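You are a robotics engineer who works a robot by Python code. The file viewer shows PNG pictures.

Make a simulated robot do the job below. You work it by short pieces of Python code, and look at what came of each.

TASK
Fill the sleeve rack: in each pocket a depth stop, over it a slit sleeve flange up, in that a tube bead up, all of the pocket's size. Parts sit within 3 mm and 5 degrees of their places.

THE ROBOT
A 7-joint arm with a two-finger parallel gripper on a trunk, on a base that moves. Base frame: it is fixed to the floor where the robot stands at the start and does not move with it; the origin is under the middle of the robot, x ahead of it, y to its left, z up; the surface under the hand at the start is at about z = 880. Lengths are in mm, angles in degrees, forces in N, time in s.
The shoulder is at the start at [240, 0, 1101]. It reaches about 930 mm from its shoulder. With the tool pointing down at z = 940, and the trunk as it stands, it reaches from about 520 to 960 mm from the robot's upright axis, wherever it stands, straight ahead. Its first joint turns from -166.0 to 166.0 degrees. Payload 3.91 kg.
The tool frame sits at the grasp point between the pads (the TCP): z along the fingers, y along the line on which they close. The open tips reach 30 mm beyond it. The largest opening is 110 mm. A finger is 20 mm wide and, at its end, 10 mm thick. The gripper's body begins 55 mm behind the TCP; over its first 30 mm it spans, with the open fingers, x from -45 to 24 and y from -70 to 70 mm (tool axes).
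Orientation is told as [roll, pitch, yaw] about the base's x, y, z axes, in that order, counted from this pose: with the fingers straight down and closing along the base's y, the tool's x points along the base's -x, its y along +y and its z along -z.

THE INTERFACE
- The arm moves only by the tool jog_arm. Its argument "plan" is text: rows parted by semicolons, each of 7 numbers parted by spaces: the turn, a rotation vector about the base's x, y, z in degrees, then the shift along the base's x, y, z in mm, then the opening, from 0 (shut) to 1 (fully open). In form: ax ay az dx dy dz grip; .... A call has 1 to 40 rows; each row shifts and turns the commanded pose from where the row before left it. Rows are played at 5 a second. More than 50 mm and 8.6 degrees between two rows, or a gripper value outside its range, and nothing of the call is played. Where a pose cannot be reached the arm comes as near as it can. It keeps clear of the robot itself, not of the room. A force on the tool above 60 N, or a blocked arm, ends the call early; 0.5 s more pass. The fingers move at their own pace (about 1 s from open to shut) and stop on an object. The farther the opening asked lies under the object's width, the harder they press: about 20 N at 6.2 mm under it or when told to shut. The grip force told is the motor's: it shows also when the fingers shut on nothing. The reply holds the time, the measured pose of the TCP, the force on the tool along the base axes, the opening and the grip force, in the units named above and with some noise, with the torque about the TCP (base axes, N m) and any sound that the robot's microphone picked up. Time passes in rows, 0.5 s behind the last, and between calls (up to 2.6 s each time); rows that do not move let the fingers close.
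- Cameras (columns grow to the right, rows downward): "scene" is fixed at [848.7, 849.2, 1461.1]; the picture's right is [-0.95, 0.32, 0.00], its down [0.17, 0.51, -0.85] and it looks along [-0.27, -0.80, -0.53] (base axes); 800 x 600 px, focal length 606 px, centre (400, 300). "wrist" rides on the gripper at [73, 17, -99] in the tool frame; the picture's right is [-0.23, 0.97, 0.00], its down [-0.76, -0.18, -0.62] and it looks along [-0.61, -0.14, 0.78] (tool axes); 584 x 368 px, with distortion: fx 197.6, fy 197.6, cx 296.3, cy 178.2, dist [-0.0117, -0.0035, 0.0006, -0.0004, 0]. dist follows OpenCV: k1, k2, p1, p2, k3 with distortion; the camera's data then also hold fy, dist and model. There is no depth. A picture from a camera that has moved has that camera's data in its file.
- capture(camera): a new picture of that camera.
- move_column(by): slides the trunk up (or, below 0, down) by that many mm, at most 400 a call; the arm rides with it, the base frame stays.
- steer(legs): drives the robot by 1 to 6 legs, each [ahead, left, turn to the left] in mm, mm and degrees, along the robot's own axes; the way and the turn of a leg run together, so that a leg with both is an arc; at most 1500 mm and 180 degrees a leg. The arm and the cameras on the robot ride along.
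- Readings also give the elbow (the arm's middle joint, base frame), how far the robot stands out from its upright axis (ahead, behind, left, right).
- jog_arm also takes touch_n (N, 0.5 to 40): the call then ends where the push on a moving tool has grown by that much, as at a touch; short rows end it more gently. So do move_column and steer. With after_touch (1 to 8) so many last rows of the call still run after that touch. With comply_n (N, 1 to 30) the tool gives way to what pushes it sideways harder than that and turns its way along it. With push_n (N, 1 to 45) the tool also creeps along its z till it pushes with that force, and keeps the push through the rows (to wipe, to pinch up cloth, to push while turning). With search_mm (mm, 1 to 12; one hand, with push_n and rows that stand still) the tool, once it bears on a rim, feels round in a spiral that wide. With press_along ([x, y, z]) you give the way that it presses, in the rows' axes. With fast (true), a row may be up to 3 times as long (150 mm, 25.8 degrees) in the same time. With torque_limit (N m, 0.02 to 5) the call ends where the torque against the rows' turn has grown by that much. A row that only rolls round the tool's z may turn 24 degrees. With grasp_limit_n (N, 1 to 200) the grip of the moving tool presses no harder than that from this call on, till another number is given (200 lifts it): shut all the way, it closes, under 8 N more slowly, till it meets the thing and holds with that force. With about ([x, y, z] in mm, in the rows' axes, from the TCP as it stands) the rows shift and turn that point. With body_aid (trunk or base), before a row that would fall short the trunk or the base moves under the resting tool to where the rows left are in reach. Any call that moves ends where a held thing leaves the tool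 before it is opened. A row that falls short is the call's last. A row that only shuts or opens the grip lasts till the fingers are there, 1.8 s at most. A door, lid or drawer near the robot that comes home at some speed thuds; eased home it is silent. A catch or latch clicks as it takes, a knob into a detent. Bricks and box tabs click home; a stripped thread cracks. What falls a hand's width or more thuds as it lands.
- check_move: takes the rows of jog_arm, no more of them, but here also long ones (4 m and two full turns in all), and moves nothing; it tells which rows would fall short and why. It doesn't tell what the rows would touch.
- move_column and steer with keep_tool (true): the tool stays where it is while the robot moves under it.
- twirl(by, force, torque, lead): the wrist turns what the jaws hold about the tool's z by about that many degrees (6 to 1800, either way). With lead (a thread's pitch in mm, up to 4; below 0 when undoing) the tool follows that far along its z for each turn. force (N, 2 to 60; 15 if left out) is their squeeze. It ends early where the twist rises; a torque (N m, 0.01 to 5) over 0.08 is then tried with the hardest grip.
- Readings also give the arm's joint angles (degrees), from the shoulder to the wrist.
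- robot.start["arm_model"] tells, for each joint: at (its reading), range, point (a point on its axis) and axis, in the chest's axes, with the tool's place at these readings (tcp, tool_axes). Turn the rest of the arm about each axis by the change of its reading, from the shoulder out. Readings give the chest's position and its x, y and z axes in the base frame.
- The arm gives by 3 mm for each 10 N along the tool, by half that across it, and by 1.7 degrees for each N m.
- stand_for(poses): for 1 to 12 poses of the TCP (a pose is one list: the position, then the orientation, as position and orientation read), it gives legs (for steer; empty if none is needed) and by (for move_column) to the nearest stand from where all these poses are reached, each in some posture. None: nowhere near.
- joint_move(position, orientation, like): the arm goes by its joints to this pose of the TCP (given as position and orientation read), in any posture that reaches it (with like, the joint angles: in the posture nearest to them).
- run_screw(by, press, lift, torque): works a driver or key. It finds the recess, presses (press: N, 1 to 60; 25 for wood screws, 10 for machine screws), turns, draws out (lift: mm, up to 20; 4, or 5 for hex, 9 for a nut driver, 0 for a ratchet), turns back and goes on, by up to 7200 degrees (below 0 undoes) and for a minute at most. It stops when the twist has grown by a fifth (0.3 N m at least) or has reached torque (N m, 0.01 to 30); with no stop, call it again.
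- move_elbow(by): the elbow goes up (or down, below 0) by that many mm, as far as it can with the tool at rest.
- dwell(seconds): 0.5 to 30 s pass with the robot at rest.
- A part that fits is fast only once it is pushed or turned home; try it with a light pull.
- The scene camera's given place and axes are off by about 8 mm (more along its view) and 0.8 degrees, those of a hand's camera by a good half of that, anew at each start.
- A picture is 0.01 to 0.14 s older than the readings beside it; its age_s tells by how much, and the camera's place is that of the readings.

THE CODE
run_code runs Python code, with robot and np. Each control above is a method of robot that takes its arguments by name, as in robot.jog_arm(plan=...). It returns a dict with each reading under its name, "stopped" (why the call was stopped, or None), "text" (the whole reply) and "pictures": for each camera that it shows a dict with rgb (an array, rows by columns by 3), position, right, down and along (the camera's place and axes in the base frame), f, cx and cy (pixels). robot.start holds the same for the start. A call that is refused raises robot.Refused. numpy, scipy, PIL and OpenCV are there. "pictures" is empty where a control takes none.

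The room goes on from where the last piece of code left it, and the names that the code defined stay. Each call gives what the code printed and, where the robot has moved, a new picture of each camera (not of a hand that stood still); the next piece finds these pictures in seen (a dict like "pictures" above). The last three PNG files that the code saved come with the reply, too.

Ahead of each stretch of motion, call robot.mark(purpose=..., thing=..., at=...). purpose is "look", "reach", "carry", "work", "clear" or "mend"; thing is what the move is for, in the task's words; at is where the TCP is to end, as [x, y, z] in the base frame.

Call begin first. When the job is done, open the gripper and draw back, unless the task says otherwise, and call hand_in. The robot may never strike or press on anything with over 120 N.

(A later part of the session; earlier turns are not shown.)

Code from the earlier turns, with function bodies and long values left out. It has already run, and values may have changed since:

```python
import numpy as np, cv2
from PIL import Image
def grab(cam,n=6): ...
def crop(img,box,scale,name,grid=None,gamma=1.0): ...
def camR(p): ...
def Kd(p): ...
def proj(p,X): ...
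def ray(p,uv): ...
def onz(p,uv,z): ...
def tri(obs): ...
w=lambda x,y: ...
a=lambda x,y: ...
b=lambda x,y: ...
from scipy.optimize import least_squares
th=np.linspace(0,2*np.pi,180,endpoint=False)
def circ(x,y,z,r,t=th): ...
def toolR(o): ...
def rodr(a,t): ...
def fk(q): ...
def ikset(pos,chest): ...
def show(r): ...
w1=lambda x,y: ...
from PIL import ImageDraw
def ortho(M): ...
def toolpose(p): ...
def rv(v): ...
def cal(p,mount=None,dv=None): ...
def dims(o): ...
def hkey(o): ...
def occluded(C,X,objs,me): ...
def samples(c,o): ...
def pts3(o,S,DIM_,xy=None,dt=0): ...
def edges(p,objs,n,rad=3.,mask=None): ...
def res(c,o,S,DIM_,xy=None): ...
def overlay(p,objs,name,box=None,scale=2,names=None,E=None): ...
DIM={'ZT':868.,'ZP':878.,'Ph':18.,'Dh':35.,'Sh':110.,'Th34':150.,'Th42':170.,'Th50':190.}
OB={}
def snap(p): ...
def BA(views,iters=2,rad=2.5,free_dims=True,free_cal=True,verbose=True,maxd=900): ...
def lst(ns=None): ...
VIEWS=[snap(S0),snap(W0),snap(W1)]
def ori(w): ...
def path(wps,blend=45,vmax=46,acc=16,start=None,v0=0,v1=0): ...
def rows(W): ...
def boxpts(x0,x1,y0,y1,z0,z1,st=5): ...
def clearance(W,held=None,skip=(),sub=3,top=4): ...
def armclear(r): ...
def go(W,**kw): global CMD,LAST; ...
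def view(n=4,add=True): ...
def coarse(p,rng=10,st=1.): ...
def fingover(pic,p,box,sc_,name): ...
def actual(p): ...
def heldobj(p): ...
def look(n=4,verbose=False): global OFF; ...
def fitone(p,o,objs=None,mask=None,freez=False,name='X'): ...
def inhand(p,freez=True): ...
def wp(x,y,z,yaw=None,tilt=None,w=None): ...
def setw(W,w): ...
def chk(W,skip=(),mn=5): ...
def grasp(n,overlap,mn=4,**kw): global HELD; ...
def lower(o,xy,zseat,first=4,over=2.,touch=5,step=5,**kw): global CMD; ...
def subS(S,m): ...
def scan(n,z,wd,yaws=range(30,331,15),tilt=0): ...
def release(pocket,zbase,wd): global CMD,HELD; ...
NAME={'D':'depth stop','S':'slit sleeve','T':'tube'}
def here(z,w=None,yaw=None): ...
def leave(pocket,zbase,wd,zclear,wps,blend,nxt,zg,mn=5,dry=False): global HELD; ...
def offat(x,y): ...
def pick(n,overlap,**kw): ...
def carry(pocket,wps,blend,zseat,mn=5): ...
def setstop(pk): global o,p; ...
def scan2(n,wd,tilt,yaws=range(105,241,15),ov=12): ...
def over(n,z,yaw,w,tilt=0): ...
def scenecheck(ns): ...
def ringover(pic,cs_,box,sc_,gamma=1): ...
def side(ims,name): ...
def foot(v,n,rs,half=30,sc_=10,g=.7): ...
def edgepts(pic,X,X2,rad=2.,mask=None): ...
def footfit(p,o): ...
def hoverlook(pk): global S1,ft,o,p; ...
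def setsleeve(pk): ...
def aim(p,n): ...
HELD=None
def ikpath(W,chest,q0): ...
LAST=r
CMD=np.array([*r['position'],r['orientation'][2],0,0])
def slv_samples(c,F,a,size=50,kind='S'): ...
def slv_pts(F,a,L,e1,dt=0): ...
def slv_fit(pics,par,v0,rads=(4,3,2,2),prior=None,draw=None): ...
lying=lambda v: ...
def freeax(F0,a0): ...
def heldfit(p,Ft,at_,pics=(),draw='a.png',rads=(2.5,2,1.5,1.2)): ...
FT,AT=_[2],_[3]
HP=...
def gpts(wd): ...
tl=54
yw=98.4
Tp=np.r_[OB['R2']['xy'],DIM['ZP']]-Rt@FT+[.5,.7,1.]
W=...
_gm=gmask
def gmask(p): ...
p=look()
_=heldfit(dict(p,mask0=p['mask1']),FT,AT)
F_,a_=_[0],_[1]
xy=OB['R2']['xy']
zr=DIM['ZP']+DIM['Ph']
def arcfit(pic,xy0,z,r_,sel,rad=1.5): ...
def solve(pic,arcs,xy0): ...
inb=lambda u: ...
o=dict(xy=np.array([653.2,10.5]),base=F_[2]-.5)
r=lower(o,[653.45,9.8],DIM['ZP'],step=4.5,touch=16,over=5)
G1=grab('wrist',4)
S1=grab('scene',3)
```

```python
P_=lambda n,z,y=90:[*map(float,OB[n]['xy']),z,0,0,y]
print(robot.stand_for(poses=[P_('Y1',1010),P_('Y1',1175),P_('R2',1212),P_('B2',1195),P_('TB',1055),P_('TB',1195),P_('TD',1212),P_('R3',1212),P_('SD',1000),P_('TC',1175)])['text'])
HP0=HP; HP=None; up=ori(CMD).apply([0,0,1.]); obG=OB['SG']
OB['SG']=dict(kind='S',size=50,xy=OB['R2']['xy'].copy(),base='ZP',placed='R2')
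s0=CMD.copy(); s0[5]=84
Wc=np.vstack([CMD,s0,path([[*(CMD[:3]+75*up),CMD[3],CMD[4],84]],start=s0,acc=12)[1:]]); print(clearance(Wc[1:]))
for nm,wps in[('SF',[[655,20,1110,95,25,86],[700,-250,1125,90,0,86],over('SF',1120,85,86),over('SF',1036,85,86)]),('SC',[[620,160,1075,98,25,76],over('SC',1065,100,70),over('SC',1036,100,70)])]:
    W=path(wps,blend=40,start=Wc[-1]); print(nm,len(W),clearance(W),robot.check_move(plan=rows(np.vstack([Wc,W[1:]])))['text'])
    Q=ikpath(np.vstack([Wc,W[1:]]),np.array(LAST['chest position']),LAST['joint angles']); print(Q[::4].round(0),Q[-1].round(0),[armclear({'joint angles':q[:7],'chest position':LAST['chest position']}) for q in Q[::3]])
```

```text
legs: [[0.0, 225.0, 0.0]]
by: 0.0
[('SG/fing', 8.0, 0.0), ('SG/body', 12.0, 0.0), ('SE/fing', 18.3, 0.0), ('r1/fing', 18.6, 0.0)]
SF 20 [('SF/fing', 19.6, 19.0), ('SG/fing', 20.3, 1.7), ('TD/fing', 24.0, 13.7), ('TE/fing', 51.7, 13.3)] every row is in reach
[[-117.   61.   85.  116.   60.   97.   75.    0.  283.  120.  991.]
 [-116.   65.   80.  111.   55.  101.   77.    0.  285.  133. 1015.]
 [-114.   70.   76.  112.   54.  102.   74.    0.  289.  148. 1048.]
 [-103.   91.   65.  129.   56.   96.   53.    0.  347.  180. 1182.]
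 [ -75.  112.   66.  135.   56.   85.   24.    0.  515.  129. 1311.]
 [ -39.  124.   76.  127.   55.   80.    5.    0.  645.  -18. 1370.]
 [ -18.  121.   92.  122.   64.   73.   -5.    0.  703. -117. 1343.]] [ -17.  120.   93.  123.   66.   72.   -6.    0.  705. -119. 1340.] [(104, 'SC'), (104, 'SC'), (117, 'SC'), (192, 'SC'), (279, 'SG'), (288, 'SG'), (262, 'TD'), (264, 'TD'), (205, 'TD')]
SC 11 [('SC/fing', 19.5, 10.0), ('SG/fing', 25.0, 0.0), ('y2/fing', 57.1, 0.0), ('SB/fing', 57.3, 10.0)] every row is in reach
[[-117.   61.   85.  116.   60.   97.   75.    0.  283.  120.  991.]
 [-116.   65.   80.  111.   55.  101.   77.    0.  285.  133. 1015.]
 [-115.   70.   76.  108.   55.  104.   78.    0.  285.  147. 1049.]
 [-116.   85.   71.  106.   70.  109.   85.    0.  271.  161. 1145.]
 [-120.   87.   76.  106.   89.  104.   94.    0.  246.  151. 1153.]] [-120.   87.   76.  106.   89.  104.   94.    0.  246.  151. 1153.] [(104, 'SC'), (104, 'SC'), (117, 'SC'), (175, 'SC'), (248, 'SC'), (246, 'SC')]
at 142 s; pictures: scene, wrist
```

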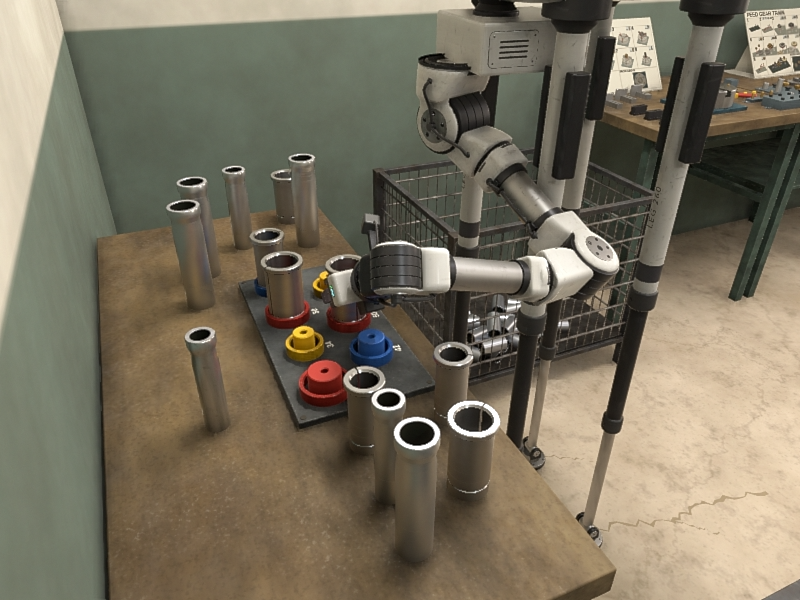

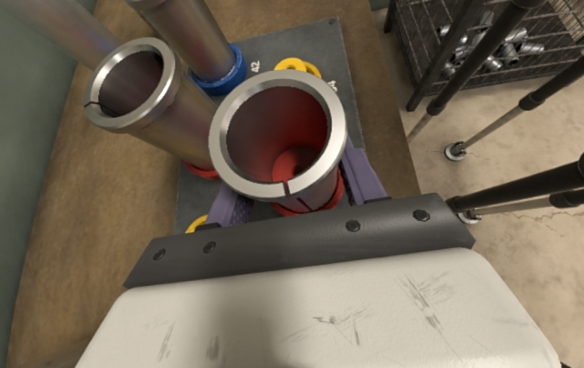

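```python
x,y=OB['SC']['xy']
W=path([[x+50,y-160,1062,98,0,70]],start=Wc[-1]); chk(np.vstack([Wc[1:],W[1:]]))
robot.mark(purpose='clear',thing='slit sleeve 50',at=[float(v) for v in W[-1,:3]])
Wa=np.vstack([Wc[:2],path([Wc[-1],W[-1]],blend=25,start=Wc[1],acc=12)[1:]]); print(clearance(Wa[1:])); assert clearance(Wa[1:])[0][1]>6
r=go(Wa); assert not r['stopped']
robot.mark(purpose='reach',thing='slit sleeve 34',at=[float(x),float(y),999.])
p0=np.array(r['position']); r=robot.steer(legs=[[-50,160,0]]); LAST=r; print(r['text'])
CMD[:2]=np.array(r['position'][:2])+[.4,.6]; CMD[3]=r['orientation'][2]
p=look(); aim(p,'SC'); overlay(p,p['objs'],'b.png',None,2); S1=scenecheck(['SA','SE','SG'])
```

```text
15 rows [('SG/fing', 8.0, 0.0), ('SG/body', 12.0, 0.0), ('SE/fing', 18.3, 0.0), ('r1/fing', 18.6, 0.0)] every row is in reach
[('SG/fing', 8.0, 1.0), ('SG/body', 12.0, 0.0), ('SE/fing', 18.3, 0.0), ('r1/fing', 18.6, 0.0)]
t 146.2 cmd [ 624.95  111.69 1062.     98.      0.  ] err [-1.65 -1.49 -0.3 ] [0.0, -0.2, 97.7] F [0.0, 0.3, 0.2] T [-0.03, 0.03, 0.0] w 70.4 0.2 | elbow [268.9, 159.8, 1219.6] chest z 1161.9 arm (275, 'SG')  {"joints allow a turn about the tool's z of": [100.0, -40.0]}
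t: 148.4
position: [573.6, 271.4, 1062.0]
orientation: [0.1, -0.1, 97.7]
force: [0.3, 0.2, -0.5]
torque: [0.01, 0.0, 0.0]
grip_width: 70.4
finger_force: 0.1
joint angles: [-116.3, 97.1, 75.8, 127.2, 75.7, 96.9, 69.7]
elbow: [220.5, 316.8, 1213.4]
trunk travel left (down, up): [-677.0, 6.0]
robot x, y, heading: [106.3, -17.1, -0.0]
stands out: [527.0, 340.0, 399.0, 340.0]
chest position: [246.3, -17.8, 1161.4]
chest axes: [[1.0, 0.0, 0.0001], [0.0, 1.0, -0.0003], [-0.0001, 0.0003, 1.0]]
campose [ 0.56 -1.77  0.01] [-0.04  0.08 97.69]
off [-0.09 -1.22 -0.73] rpy [ 0.07 -0.05 97.7 ] dv [-0.17 -0.04 -0.73  0.03  0.05 -0.  ] n 211 mad 0.13 mount [ 3.98  2.44 -4.66 -0.36 -0.01 -0.43]
SC model [574.92 271.79] this view [574.8  271.81] 57 mad 0.14
SA height over seat 0.0, side -0.0, n 44 mad 0.14
SE height over seat 0.3, side -0.5, n 46 mad 0.08
SG height over seat 0.2, side 0.2, n 45 mad 0.12
at 148 s; pictures: scene, wrist, b.png
```

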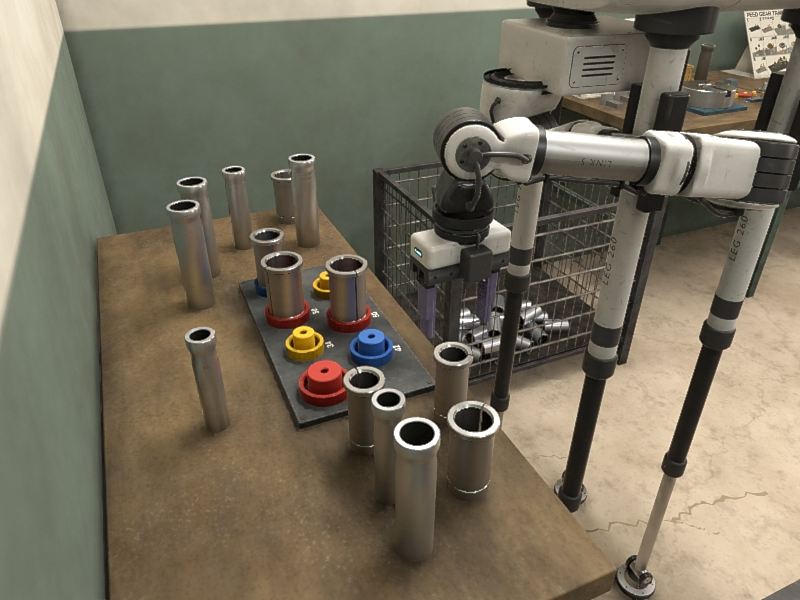

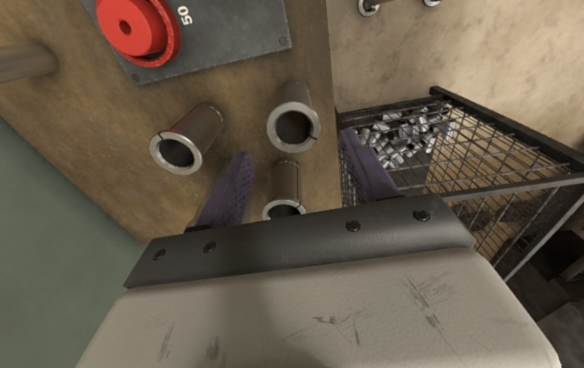

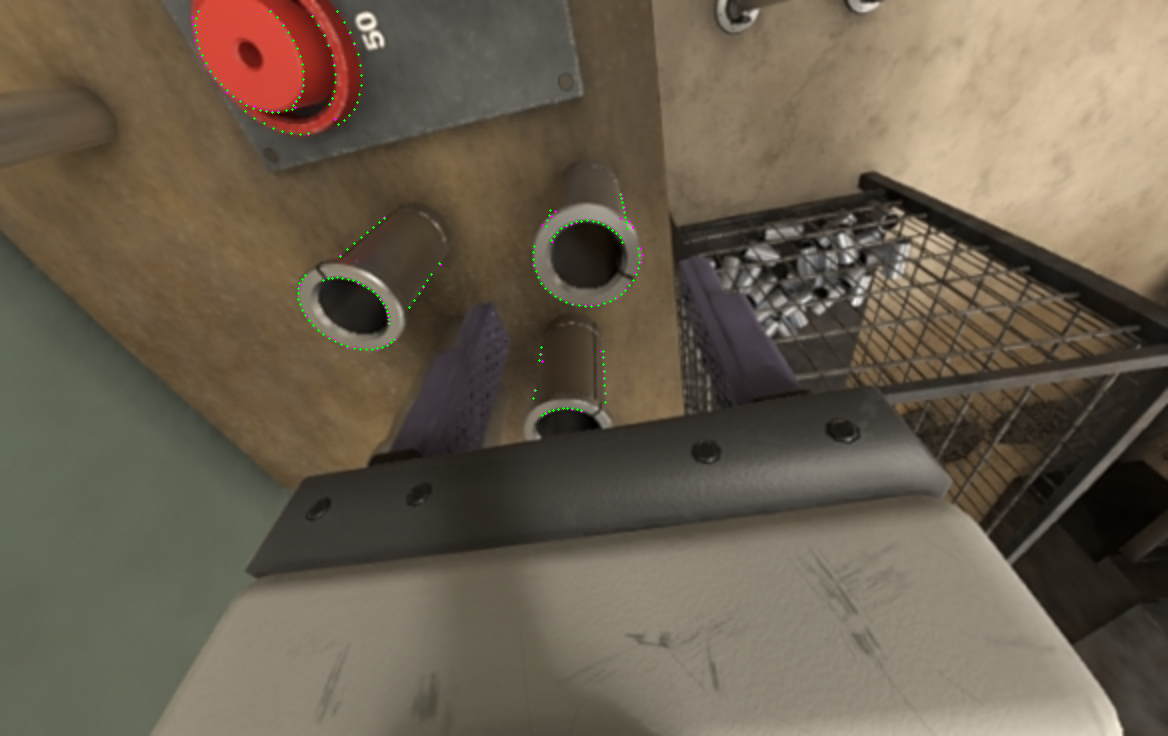

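```python
def carry(pocket,wps,blend,zseat,mn=8,vmax=30,acc=6):
    o=OB[HELD[0]]; assert o['size']==OB[pocket]['size']
    W=path(wps,blend=blend,vmax=vmax,acc=acc); chk(W,mn=mn)
    robot.mark(purpose='carry',thing=NAME[o['kind']]+' %d'%o['size'],at=[*map(float,OB[pocket]['xy']),float(zseat+HELD[1])])
    r=go(W); assert not r['stopped']; return r
def drycarry(n,ov,wps,blend):
    global HELD
    z0,z1,_r=dims(OB[n]); d=z1-z0+30-ov; HELD=(n,d,np.array([0,0,d])); st=CMD.copy(); st[:2]=OB[n]['xy']; st[2]=z0+d
    try:
        W=path(wps(d),blend=blend,start=st,vmax=40); t=robot.check_move(plan=rows(np.vstack([CMD,W])))['text']; c=clearance(W,held=HELD); print('dry',c,t)
        assert t.startswith('every') and c[0][1]>8
    finally: HELD=None
def sleevejob(n,pk,wps,blend,ov=32):
    drycarry(n,ov,wps,blend); pick(n,ov); carry(pk,wps(HELD[1]),blend,DIM['ZP']); hoverlook(pk)
sleevejob('SC','Y1',lambda d:[here(925+d),[635,120,1022+d,95,0,0],over('Y1',1025+d,90,0),over('Y1',938+d,90,0)],[35,50,35])
```

```text
dry [('y1/part', 13.2, 16.0), ('SG/part', 21.6, 8.7), ('Y1/part', 29.1, 16.0), ('SE/fing', 41.3, 16.0)] every row is in reach
6 rows [('SC/fing', 9.6, 3.3), ('SB/fing', 48.4, 6.0), ('SC/body', 53.7, 6.0), ('SB/body', 68.5, 6.0)] every row is in reach
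t 151.2 cmd [574.88 273.03 987.81  97.7    0.  ] err [-0.18 -0.13 -0.31] [0.1, -0.1, 97.7] F [0.2, -0.2, 0.8] T [-0.03, 0.0, -0.02] w 51.6 20.5 | elbow [215.9, 317.3, 1177.7] chest z 1161.3 arm (201, 'SC')  {"joints allow a turn about the tool's z of": [100.0, -240.0]}
22 rows [('y1/part', 13.2, 22.0), ('SG/part', 22.0, 12.0), ('Y1/part', 29.1, 22.0), ('SE/fing', 41.3, 22.0)] every row is in reach
t 154.0 cmd [ 662.57  -92.51 1045.21   90.      0.  ] err [-24.77 189.91  80.79] [0.2, 0.1, 94.4] F [-0.2, 0.3, 0.4] T [0.04, -0.02, -0.02] w 0.0 15.2 | elbow [356.5, 320.1, 1287.5] chest z 1161.4 arm (318, 'SG') STOP stopped in row 11: the held thing left the tool; the commanded pose is now the measured one {"joints allow a turn about the tool's z of": [140.0, -20.0], 'stopped in row 11': 'the held thing left the tool; the commanded pose is now the measured one'}
Traceback (most recent call last):
  File "code59", line 15, in <module>
    sleevejob('SC','Y1',lambda d:[here(925+d),[635,120,1022+d,95,0,0],over('Y1',1025+d,90,0),over('Y1',938+d,90,0)],[35,50,35])
    ~~~~~~~~~^^^^^^^^^^^^^^^^^^^^^^^^^^^^^^^^^^^^^^^^^^^^^^^^^^^^^^^^^^^^^^^^^^^^^^^^^^^^^^^^^^^^^^^^^^^^^^^^^^^^^^^^^^^^^^^^^^
  File "code59", line 14, in sleevejob
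    drycarry(n,ov,wps,blend); pick(n,ov); carry(pk,wps(HELD[1]),blend,DIM['ZP']); hoverlook(pk)
                                          ~~~~~^^^^^^^^^^^^^^^^^^^^^^^^^^^^^^^^^
  File "code59", line 5, in carry
    r=go(W); assert not r['stopped']; return r
                    ^^^^^^^^^^^^^^^^
AssertionError
at 154 s; pictures: scene, wrist
```

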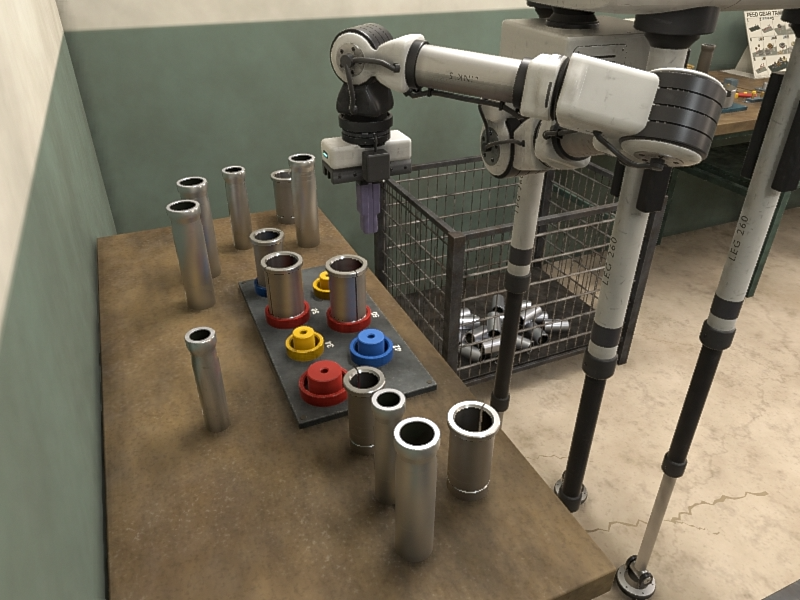

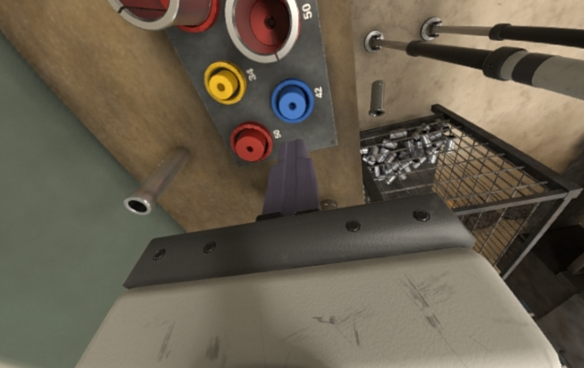

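```python
CMD=np.array([*(np.array(LAST['position'])-[-.3,-.7,-.3]),94.4,0,0]); HELD=None; print(LAST['text'])
fall=seen['wrist']['rgb'].copy()
p=look(6); S1=grab('scene',4)
side([ringover(dict(p,rgb=fall),[],(330,0,584,200),3),ringover(p,[],(330,0,584,200),3)],'a.png'); crop(S1['rgb'],(0,0,800,600),1.7,'b.png'); crop(p['rgb'],(0,0,584,368),2.2,'c.png')
```

```text
t: 154.0
position: [637.8, 97.4, 1126.0]
orientation: [0.2, 0.1, 94.4]
force: [-0.2, 0.3, 0.4]
torque: [0.04, -0.02, -0.02]
grip_width: 0.0
finger_force: 15.2
joint angles: [-93.6, 108.3, 66.4, 132.1, 60.5, 94.1, 42.2]
elbow: [356.5, 320.1, 1287.5]
joints allow a turn about the tool's z of: [140.0, -20.0]
trunk travel left (down, up): [-677.0, 6.0]
robot x, y, heading: [106.2, -16.8, -0.0]
stands out: [589.0, 340.0, 416.0, 340.0]
chest position: [246.3, -17.7, 1161.4]
chest axes: [[1.0, 0.0, 0.0], [0.0, 1.0, -0.0001], [0.0, 0.0001, 1.0]]
stopped in row 11: the held thing left the tool; the commanded pose is now the measured one
campose [-0.26 -2.82  0.3 ] [ 0.25  0.18 94.32]
off [-0.93 -1.8  -0.15] rpy [ 0.26  0.12 94.33] dv [-0.66 -0.04 -0.15  0.01  0.04 -0.03] n 433 mad 0.25 mount [ 3.96  2.46 -4.66 -0.36 -0.01 -0.43]
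at 156 s; pictures: a.png, b.png, c.png
```

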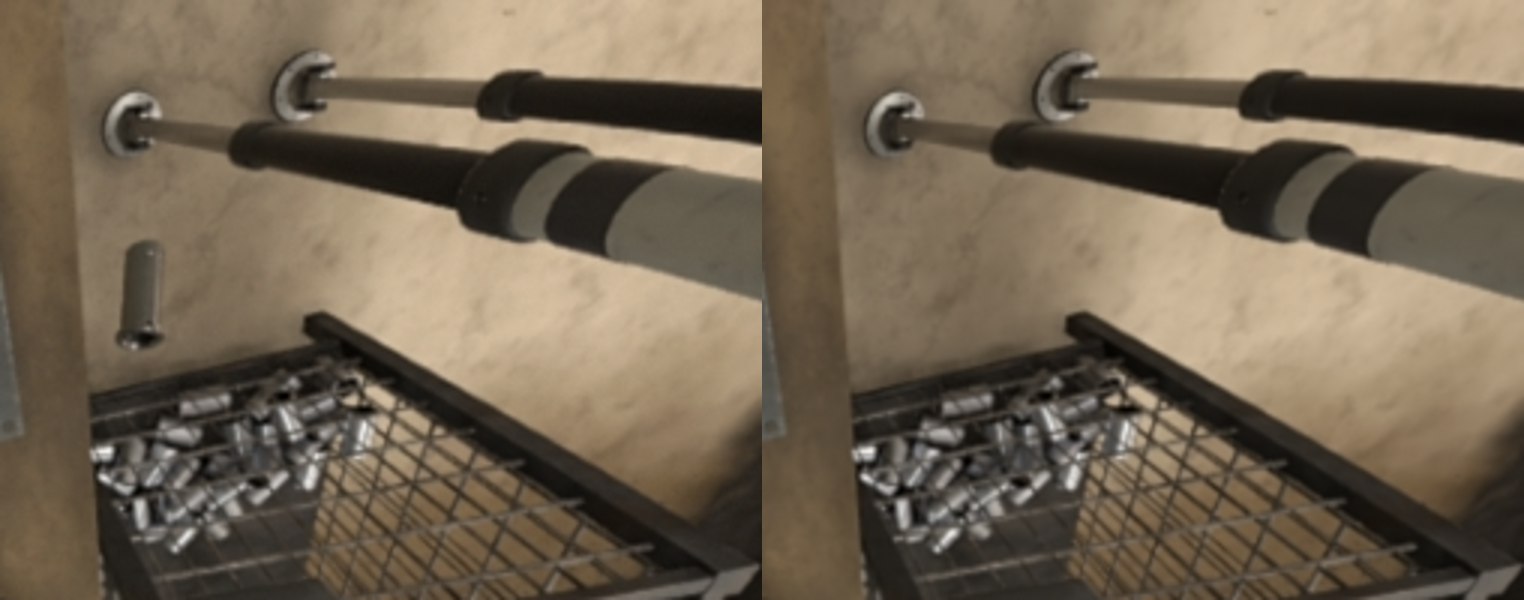

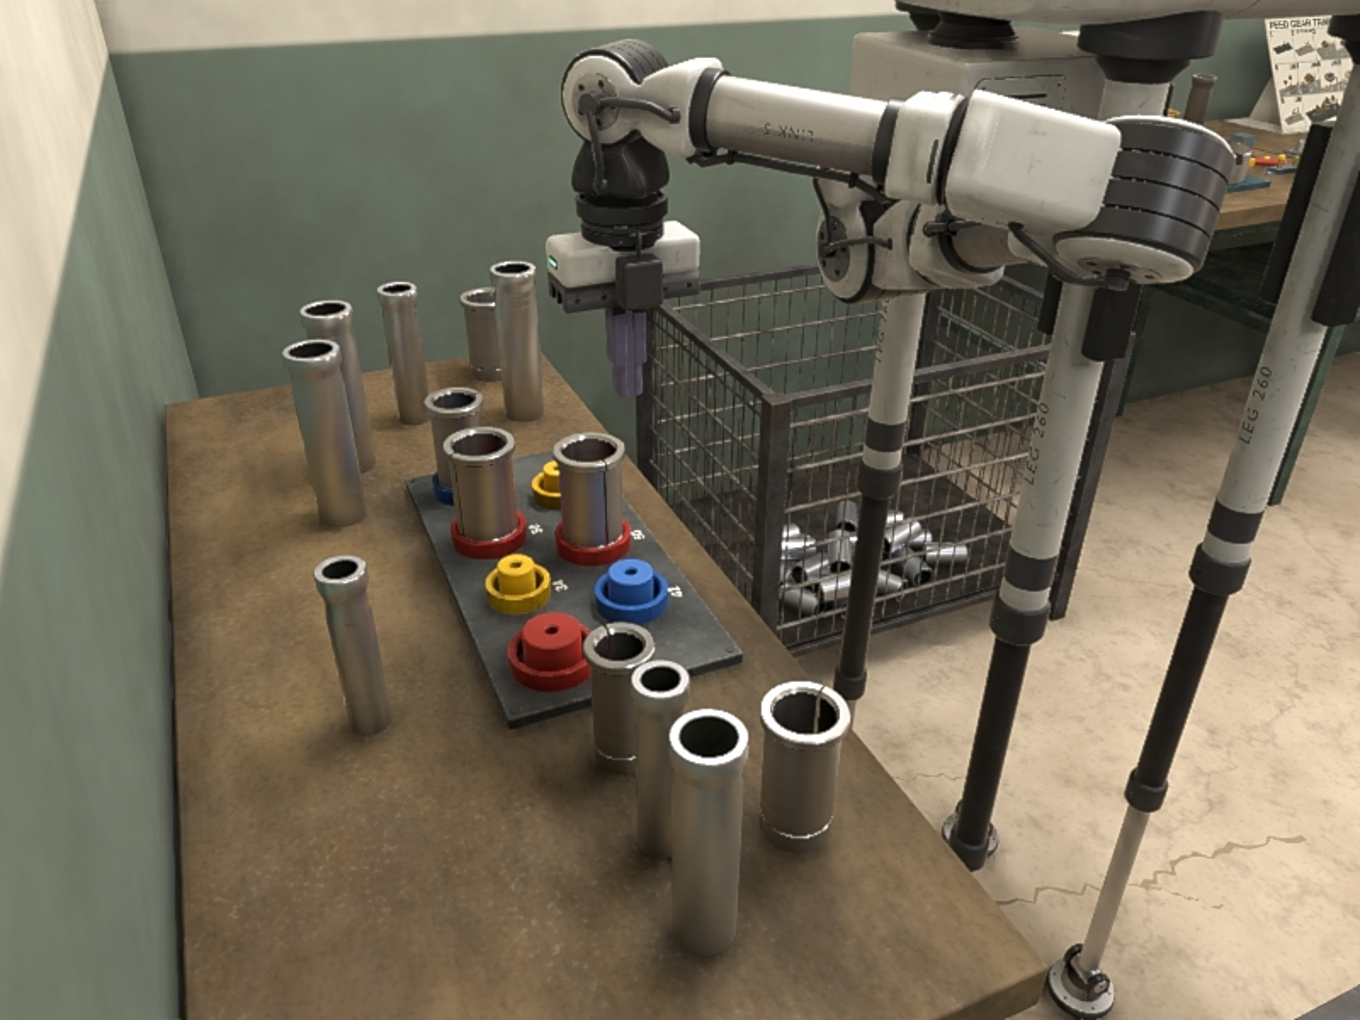

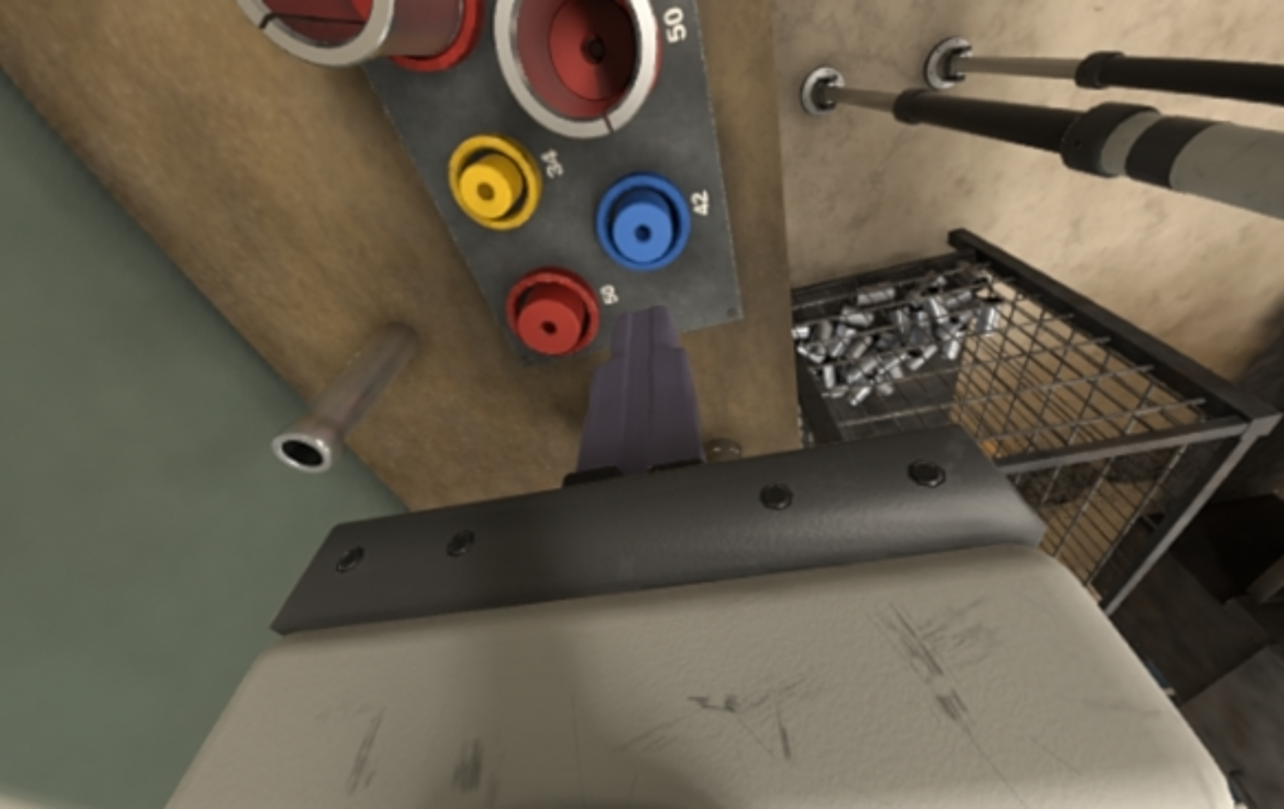

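```python
c=cal(p)
ra=ray(c,[(330+117/3,337/3),(330+164/3,337/3),(330+146/3,245/3)]); ang=np.arccos(ra[0]@ra[1]); d=52/ang; print('dist',d,'flange at',c['position']+d*(ra[0]+ra[1])/2,'foot',c['position']+d*ra[2])
print('floor hidden from x>',onz(c,[(353,0),(358,120),(364,200)],0))
print('left cage floor',onz(c,[(360,132),(434,106)],0),'top',onz(c,[(572,187),(460,211)],705))
print('feet',onz(c,[(373,41),(431,28)],10))
# top view of the floor from the scene camera and hand pictures
xs=np.arange(-1300,1201,4.); ys=np.arange(-1200,1201,4.); GX,GY=np.meshgrid(xs,ys[::-1]); X=np.c_[GX.ravel(),GY.ravel(),np.zeros(GX.size)]
def topview(pic):
    cc=cal(pic); u=proj(cc,X); k=(X-cc['position'])@camR(cc).T; u[(k[:,2]<10)|(np.hypot(k[:,0],k[:,1])>2*k[:,2])]=-9
    im=cv2.remap(pic['rgb'].astype(np.uint8),u[:,0].reshape(GX.shape).astype(np.float32),u[:,1].reshape(GX.shape).astype(np.float32),cv2.INTER_LINEAR); im=Image.fromarray(im); d=ImageDraw.Draw(im)
    for x in range(-1000,1201,500):
        for y in range(-1000,1001,500): d.text(((x+1300)/4,(1200-y)/4),'+%d,%d'%(x,y),fill=(0,255,0))
    return im
side([topview(S1),topview(p)],'a.png')
scenecheck(['b2','y2','r2','SA','SE','SG']);
```

```text
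dist 788.9166138437427 flange at [375.53 307.15 539.76] foot [367.3  213.15 510.  ]
floor hidden from x> [[ 335.65  -32.45    0.  ]
 [ 297.23  565.16    0.  ]
 [ 222.75 1305.91    0.  ]]
left cage floor [[ 281.39  652.19    0.  ]
 [-171.26  547.87    0.  ]] top [[-319.34  633.93  705.  ]
 [  69.72  695.04  705.  ]]
feet [[235.   145.43  10.  ]
 [-50.46 132.6   10.  ]]
b2 height over seat 0.4, side -0.0, n 44 mad 0.13
y2 height over seat 0.3, side -0.3, n 44 mad 0.26
r2 height over seat 0.4, side 0.5, n 44 mad 0.16
SA height over seat 0.0, side -0.1, n 44 mad 0.13
SE height over seat 0.2, side -0.5, n 46 mad 0.08
SG height over seat 0.1, side 0.2, n 45 mad 0.14
at 156 s; pictures: a.png
```

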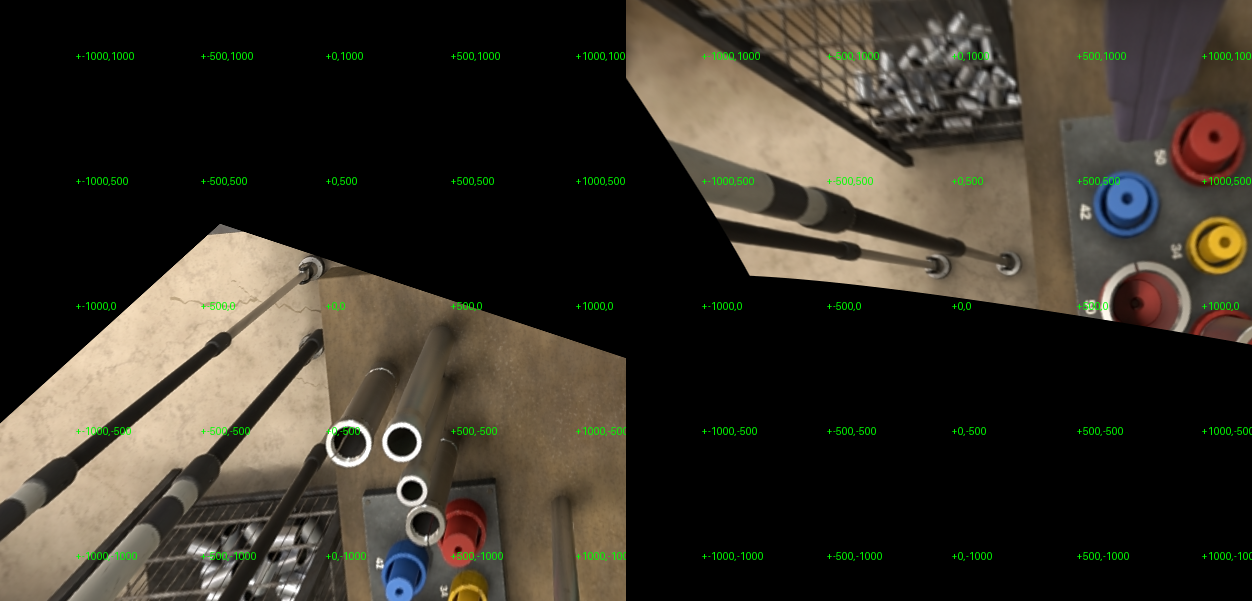

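```python
robot.mark(purpose='mend',thing='fallen slit sleeve 34',at=[238.,97.,1126.])
r=robot.steer(legs=[[-400,0,0]]); LAST=r; print(r['text'])
CMD[:2]=np.array(r['position'][:2])+[.4,.6]; CMD[3]=r['orientation'][2]
p=view(6,add=False); p['dv']=np.zeros(6); PG1=p; crop(p['rgb'],(0,0,584,260),2.5,'c.png',20,gamma=.8); topview(p).save('a.png')
```

```text
t: 158.9
position: [234.6, 95.9, 1127.1]
orientation: [0.3, 0.1, 94.2]
force: [0.4, -0.1, -0.2]
torque: [-0.01, -0.04, 0.0]
grip_width: 0.0
finger_force: 15.6
joint angles: [-93.6, 108.3, 66.4, 132.1, 60.5, 94.1, 42.3]
elbow: [-43.1, 317.1, 1286.6]
trunk travel left (down, up): [-677.0, 6.0]
robot x, y, heading: [-296.0, -17.9, -0.5]
stands out: [589.0, 340.0, 416.0, 340.0]
chest position: [-156.5, -19.1, 1162.4]
chest axes: [[1.0, -0.0027, 0.0004], [0.0027, 1.0, 0.0], [-0.0004, 0.0, 1.0]]
campose [ 0.33 -1.2  -0.84] [ 0.17  0.15 94.12]
at 159 s; pictures: scene, wrist, c.png, a.png
```

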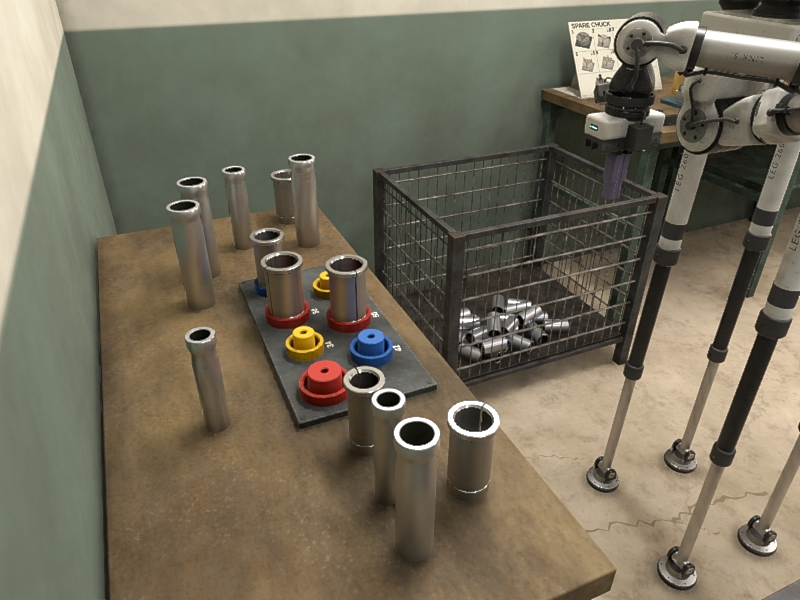

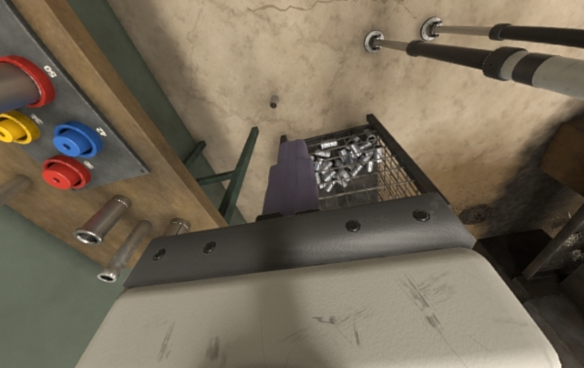

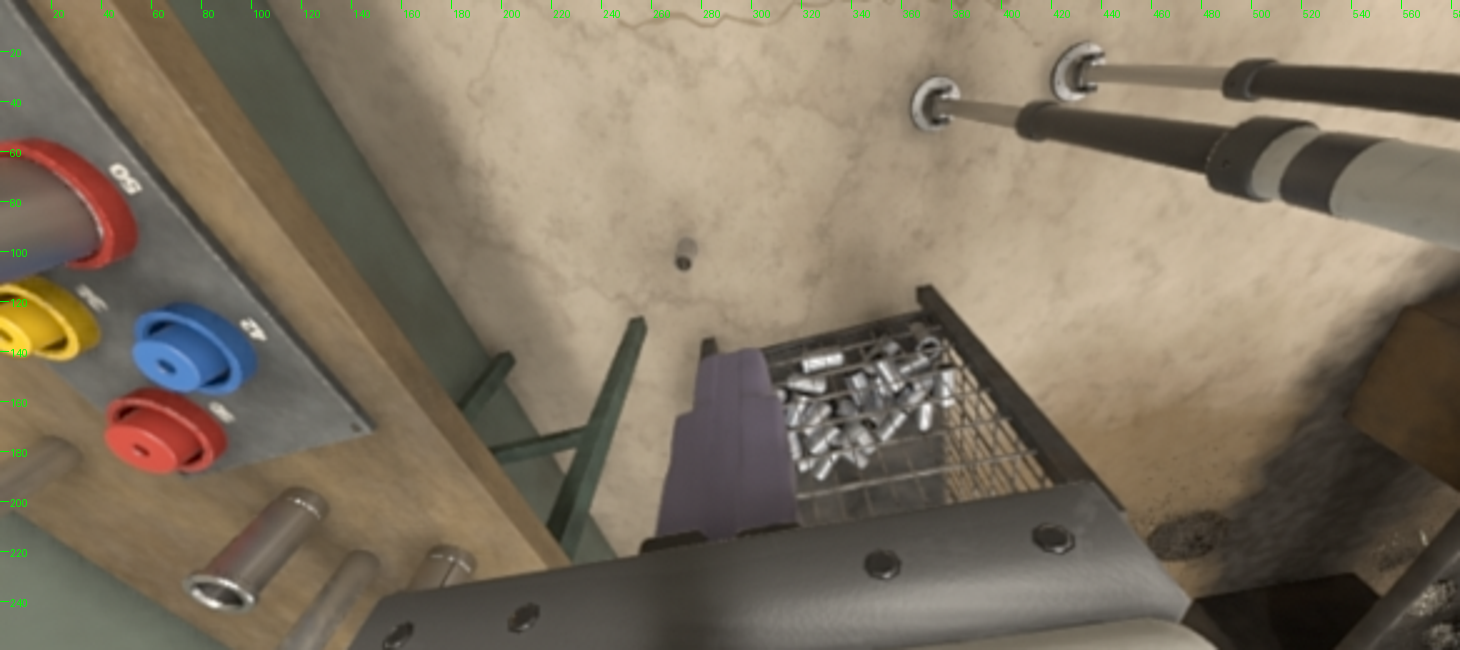

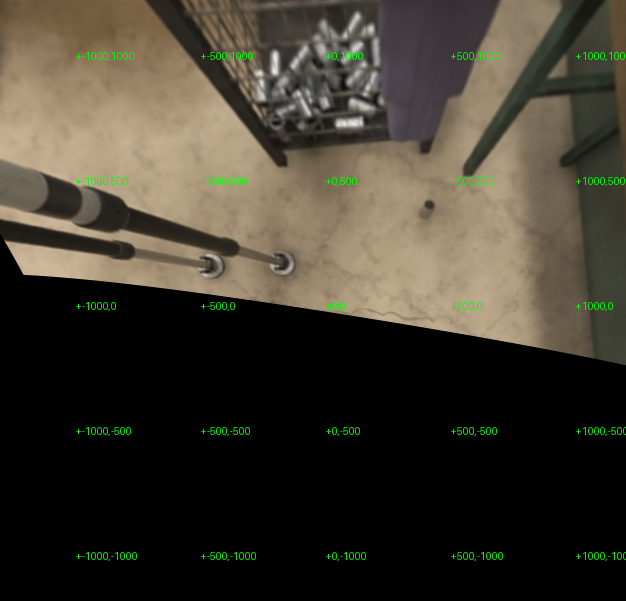

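```python
p2=grab('wrist',16); p['rgb']=p2['rgb']; c=cal(p)
crop(p['rgb'],(255,85,295,120),22,'a.png',5)
print('sleeve base',onz(c,[(274.7,99)],0),'top',onz(c,[(273.3,105.2)],110))
print('bench legs',onz(c,[(255,130),(201,144)],0),'cage feet',onz(c,[(283.5,137),(370,116)],0))
print('cage top corner',onz(c,[(445,205)],705))
```

```text
sleeve base [[397.34 349.88   0.  ]] top [[396.97 351.71 110.  ]]
bench legs [[571.47 523.03   0.  ]
 [971.12 560.56   0.  ]] cage feet [[ 395.29  604.21    0.  ]
 [-178.29  551.02    0.  ]]
cage top corner [[-259.44  649.04  705.  ]]
at 159 s; pictures: a.png
```

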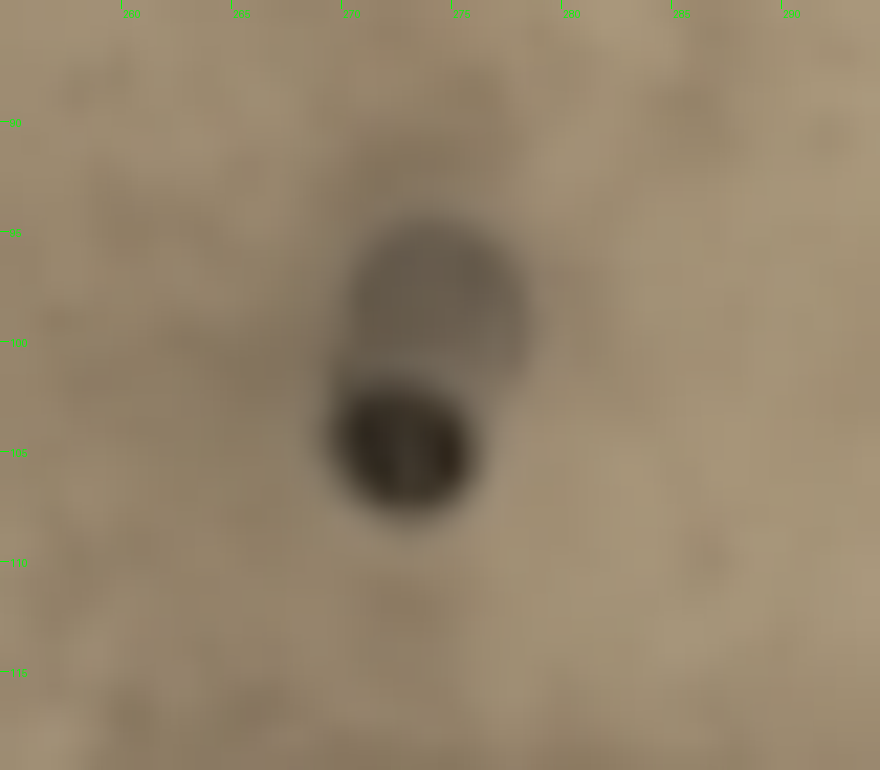

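```python
robot.mark(purpose='mend',thing='fallen slit sleeve 34',at=[390.,347.,70.])
r=robot.move_column(by=-400); print(r['stopped'],r['position']); assert not r['stopped']
r=robot.move_column(by=-265); LAST=r; print(r['text'])
CMD[:3]=np.array(r['position'])+[.4,.6,.3]
p=view(12,add=False); p['dv']=np.zeros(6); PG2=p; u=proj(cal(p),[397,351,55])[0].astype(int); crop(p['rgb'],(u[0]-30,u[1]-30,u[0]+30,u[1]+30),15,'a.png',10,gamma=.8)
```

```text
None [234.9, 95.1, 727.1]
t: 167.0
position: [234.0, 96.2, 552.2]
orientation: [0.4, 0.1, 94.2]
force: [0.4, -0.2, -0.9]
torque: [-0.02, -0.01, 0.0]
grip_width: 0.0
finger_force: 15.4
joint angles: [-93.6, 108.4, 66.4, 132.1, 60.4, 94.1, 42.3]
elbow: [-42.9, 321.5, 714.4]
out of reach, approached as far as the arm can: row 1 (row 1: the arm would meet the robot's body; short by 92.0 mm and 0.0 degrees)
trunk travel left (down, up): [-103.0, 579.0]
robot x, y, heading: [-296.5, -17.9, -0.5]
stands out: [589.0, 340.0, 416.0, 340.0]
chest position: [-157.1, -18.2, 588.5]
chest axes: [[1.0, -0.0027, 0.0], [0.0027, 1.0, 0.0], [0.0, 0.0, 1.0]]
campose [ 0.11 -1.99  0.31] [ 0.27  0.09 94.23]
at 167 s; pictures: scene, wrist, a.png
```

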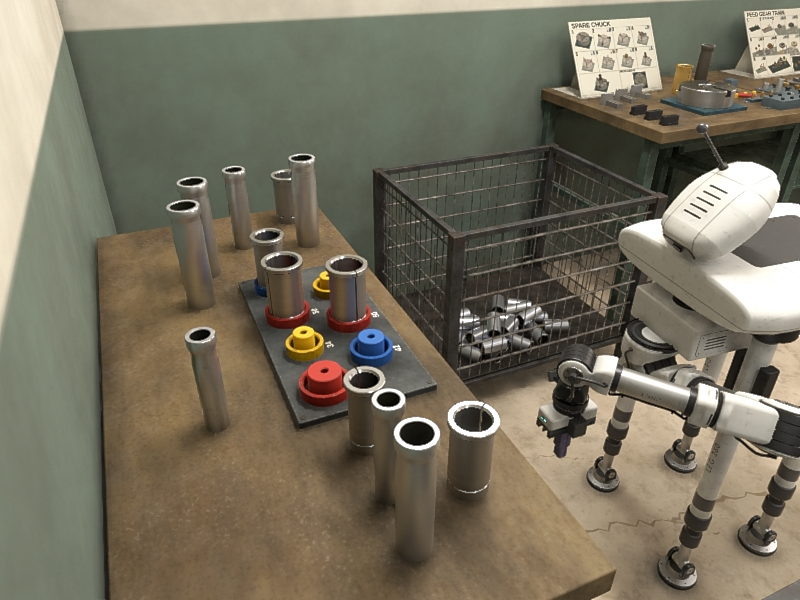

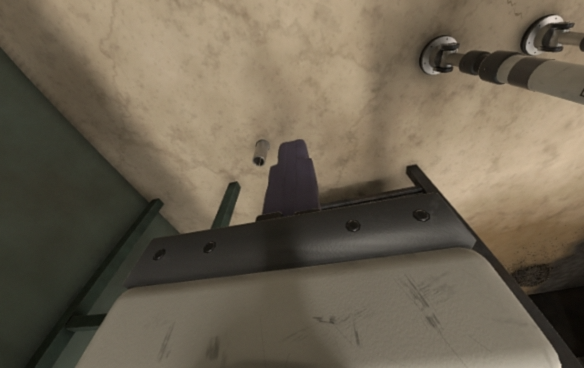

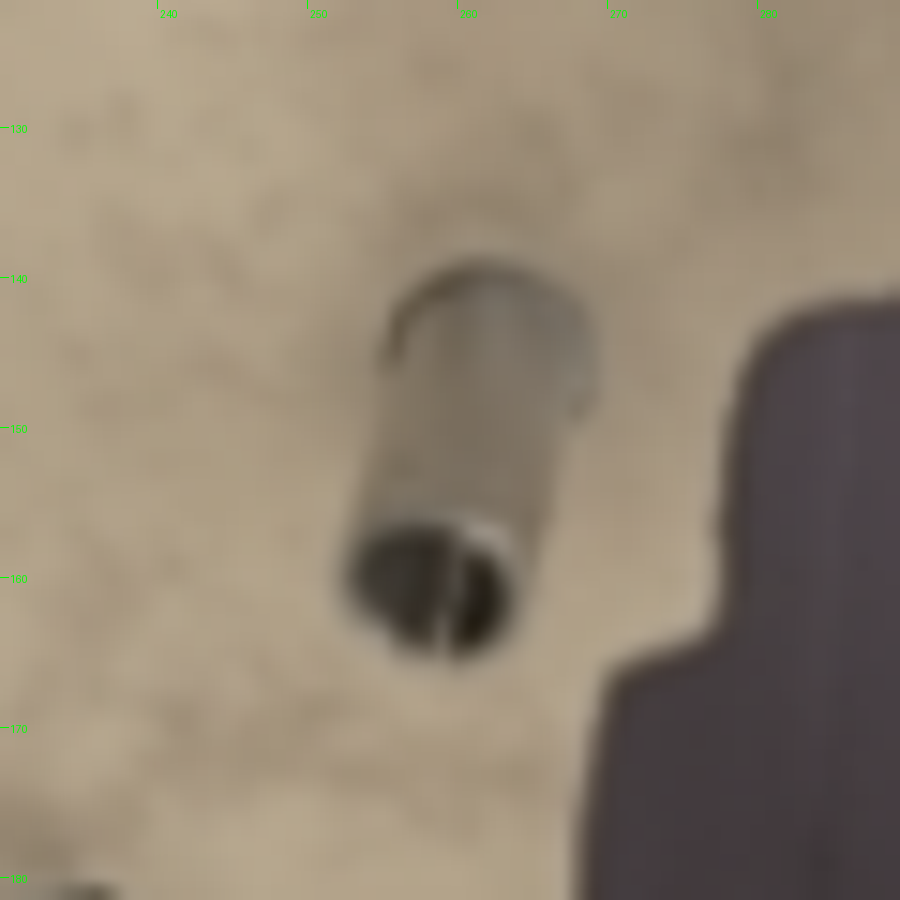

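```python
c=cal(p); X=onz(c,[(u[0]-30+432/15,u[1]-30+590/15)],109.5)[0]; print(X,tri([(c,(u[0]-30+432/15,u[1]-30+590/15)),(cal(PG1),(255+402/22,85+448/22))]))
yw=92; up=ori([0,0,0,yw,-45]).apply([0,0,1.]); T=np.r_[X[:2],52.5]+15*up
W=path([[330,190,330,yw,-22,60],[*(T+130*up),yw,-45,80],[*(T+80*up),yw,-45,80]],blend=[80,35],acc=12); chk(W)
ch=np.array(LAST['chest position']); Q=ikpath(W,ch,LAST['joint angles']); print(Q[::3].round(0),Q[-1].round(0))
def cross(C,yw,tl,w,zc=15): return [*(np.array(C)+zc*ori([0,0,0,yw,tl]).apply([0,0,1.])),yw,tl,w]
Wx=path([[*T,yw,-45,70],cross([390,300,100],yw,-40,0),cross([360,130,80],yw,47,0),cross([360,130,24],yw,47,0),cross([360,130,24],yw,-48,60),cross([340,130,200],yw,0,60)],blend=1,start=W[-1])
print(robot.check_move(plan=rows(np.vstack([W[::3],W[-1],Wx[2::2]])))['text']); Q2=ikpath(Wx,ch,Q[-1,:7]); print(Q2[::3].round(0))
```

```text
[394.65 350.83 109.5 ] (array([398.03, 355.6 , 101.08]), [array([-0.2, -0.1]), array([0.1, 0. ])])
15 rows [('wall/', 564.1, 15.0)] every row is in reach
[[-94. 108.  66. 132.  61.  94.  42.   0. -47. 320. 715.]
 [-91. 108.  76. 132.  71.  92.  43.   0. -29. 323. 706.]
 [-82. 104.  97. 127.  93.  88.  42.   0.  27. 323. 673.]
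 [-70.  97. 115. 114. 114.  86.  39.   0.  98. 308. 616.]
 [-56.  85. 129.  93. 129.  85.  35.   0. 164. 264. 537.]
 [-56.  81. 132.  84. 132.  80.  37.   0. 164. 257. 510.]] [-56.  81. 132.  84. 132.  80.  37.   0. 164. 257. 510.]
would fall short: row 12, 14 (row 12: the arm would meet the robot's body; short by 7.0 mm and 4.0 degrees; another posture of the arm reaches the last pose; with body_aid the robot looks for a place from which the rows are in reach)
[[-56.  81. 132.  84. 132.  80.  37.   0. 164. 257. 510.]
 [-55.  75. 135.  71. 134.  71.  42.   0. 158. 249. 474.]
 [-63.  81. 128.  87. 125.  71.  45.   0. 129. 282. 513.]
 [-71.  78. 121.  88. 108.  62.  62.   0.  83. 302. 496.]
 [-78.  70. 113.  83.  89.  62.  83.   0.  45. 300. 449.]
 [-80.  59. 106.  73.  72.  71. 102.   0.  28. 274. 393.]
 [-77.  56. 109.  69.  77.  65. 102.   0.  41. 258. 376.]
 [-74.  64. 118.  84. 102.  57.  71.   0.  61. 277. 416.]
 [-64.  67. 124.  90. 125.  67.  44.   0. 111. 261. 432.]
 [-51.  66. 128.  87. 136.  84.  28.   0. 168. 213. 425.]
 [-52.  70. 127.  93. 135.  90.  26.   0. 170. 224. 445.]
 [-70.  77. 116. 110. 121.  81.  40.   0.  91. 298. 495.]
 [-79.  79. 109. 113. 108.  78.  50.   0.  44. 319. 507.]]
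at 167 s; pictures: scene, wrist
```

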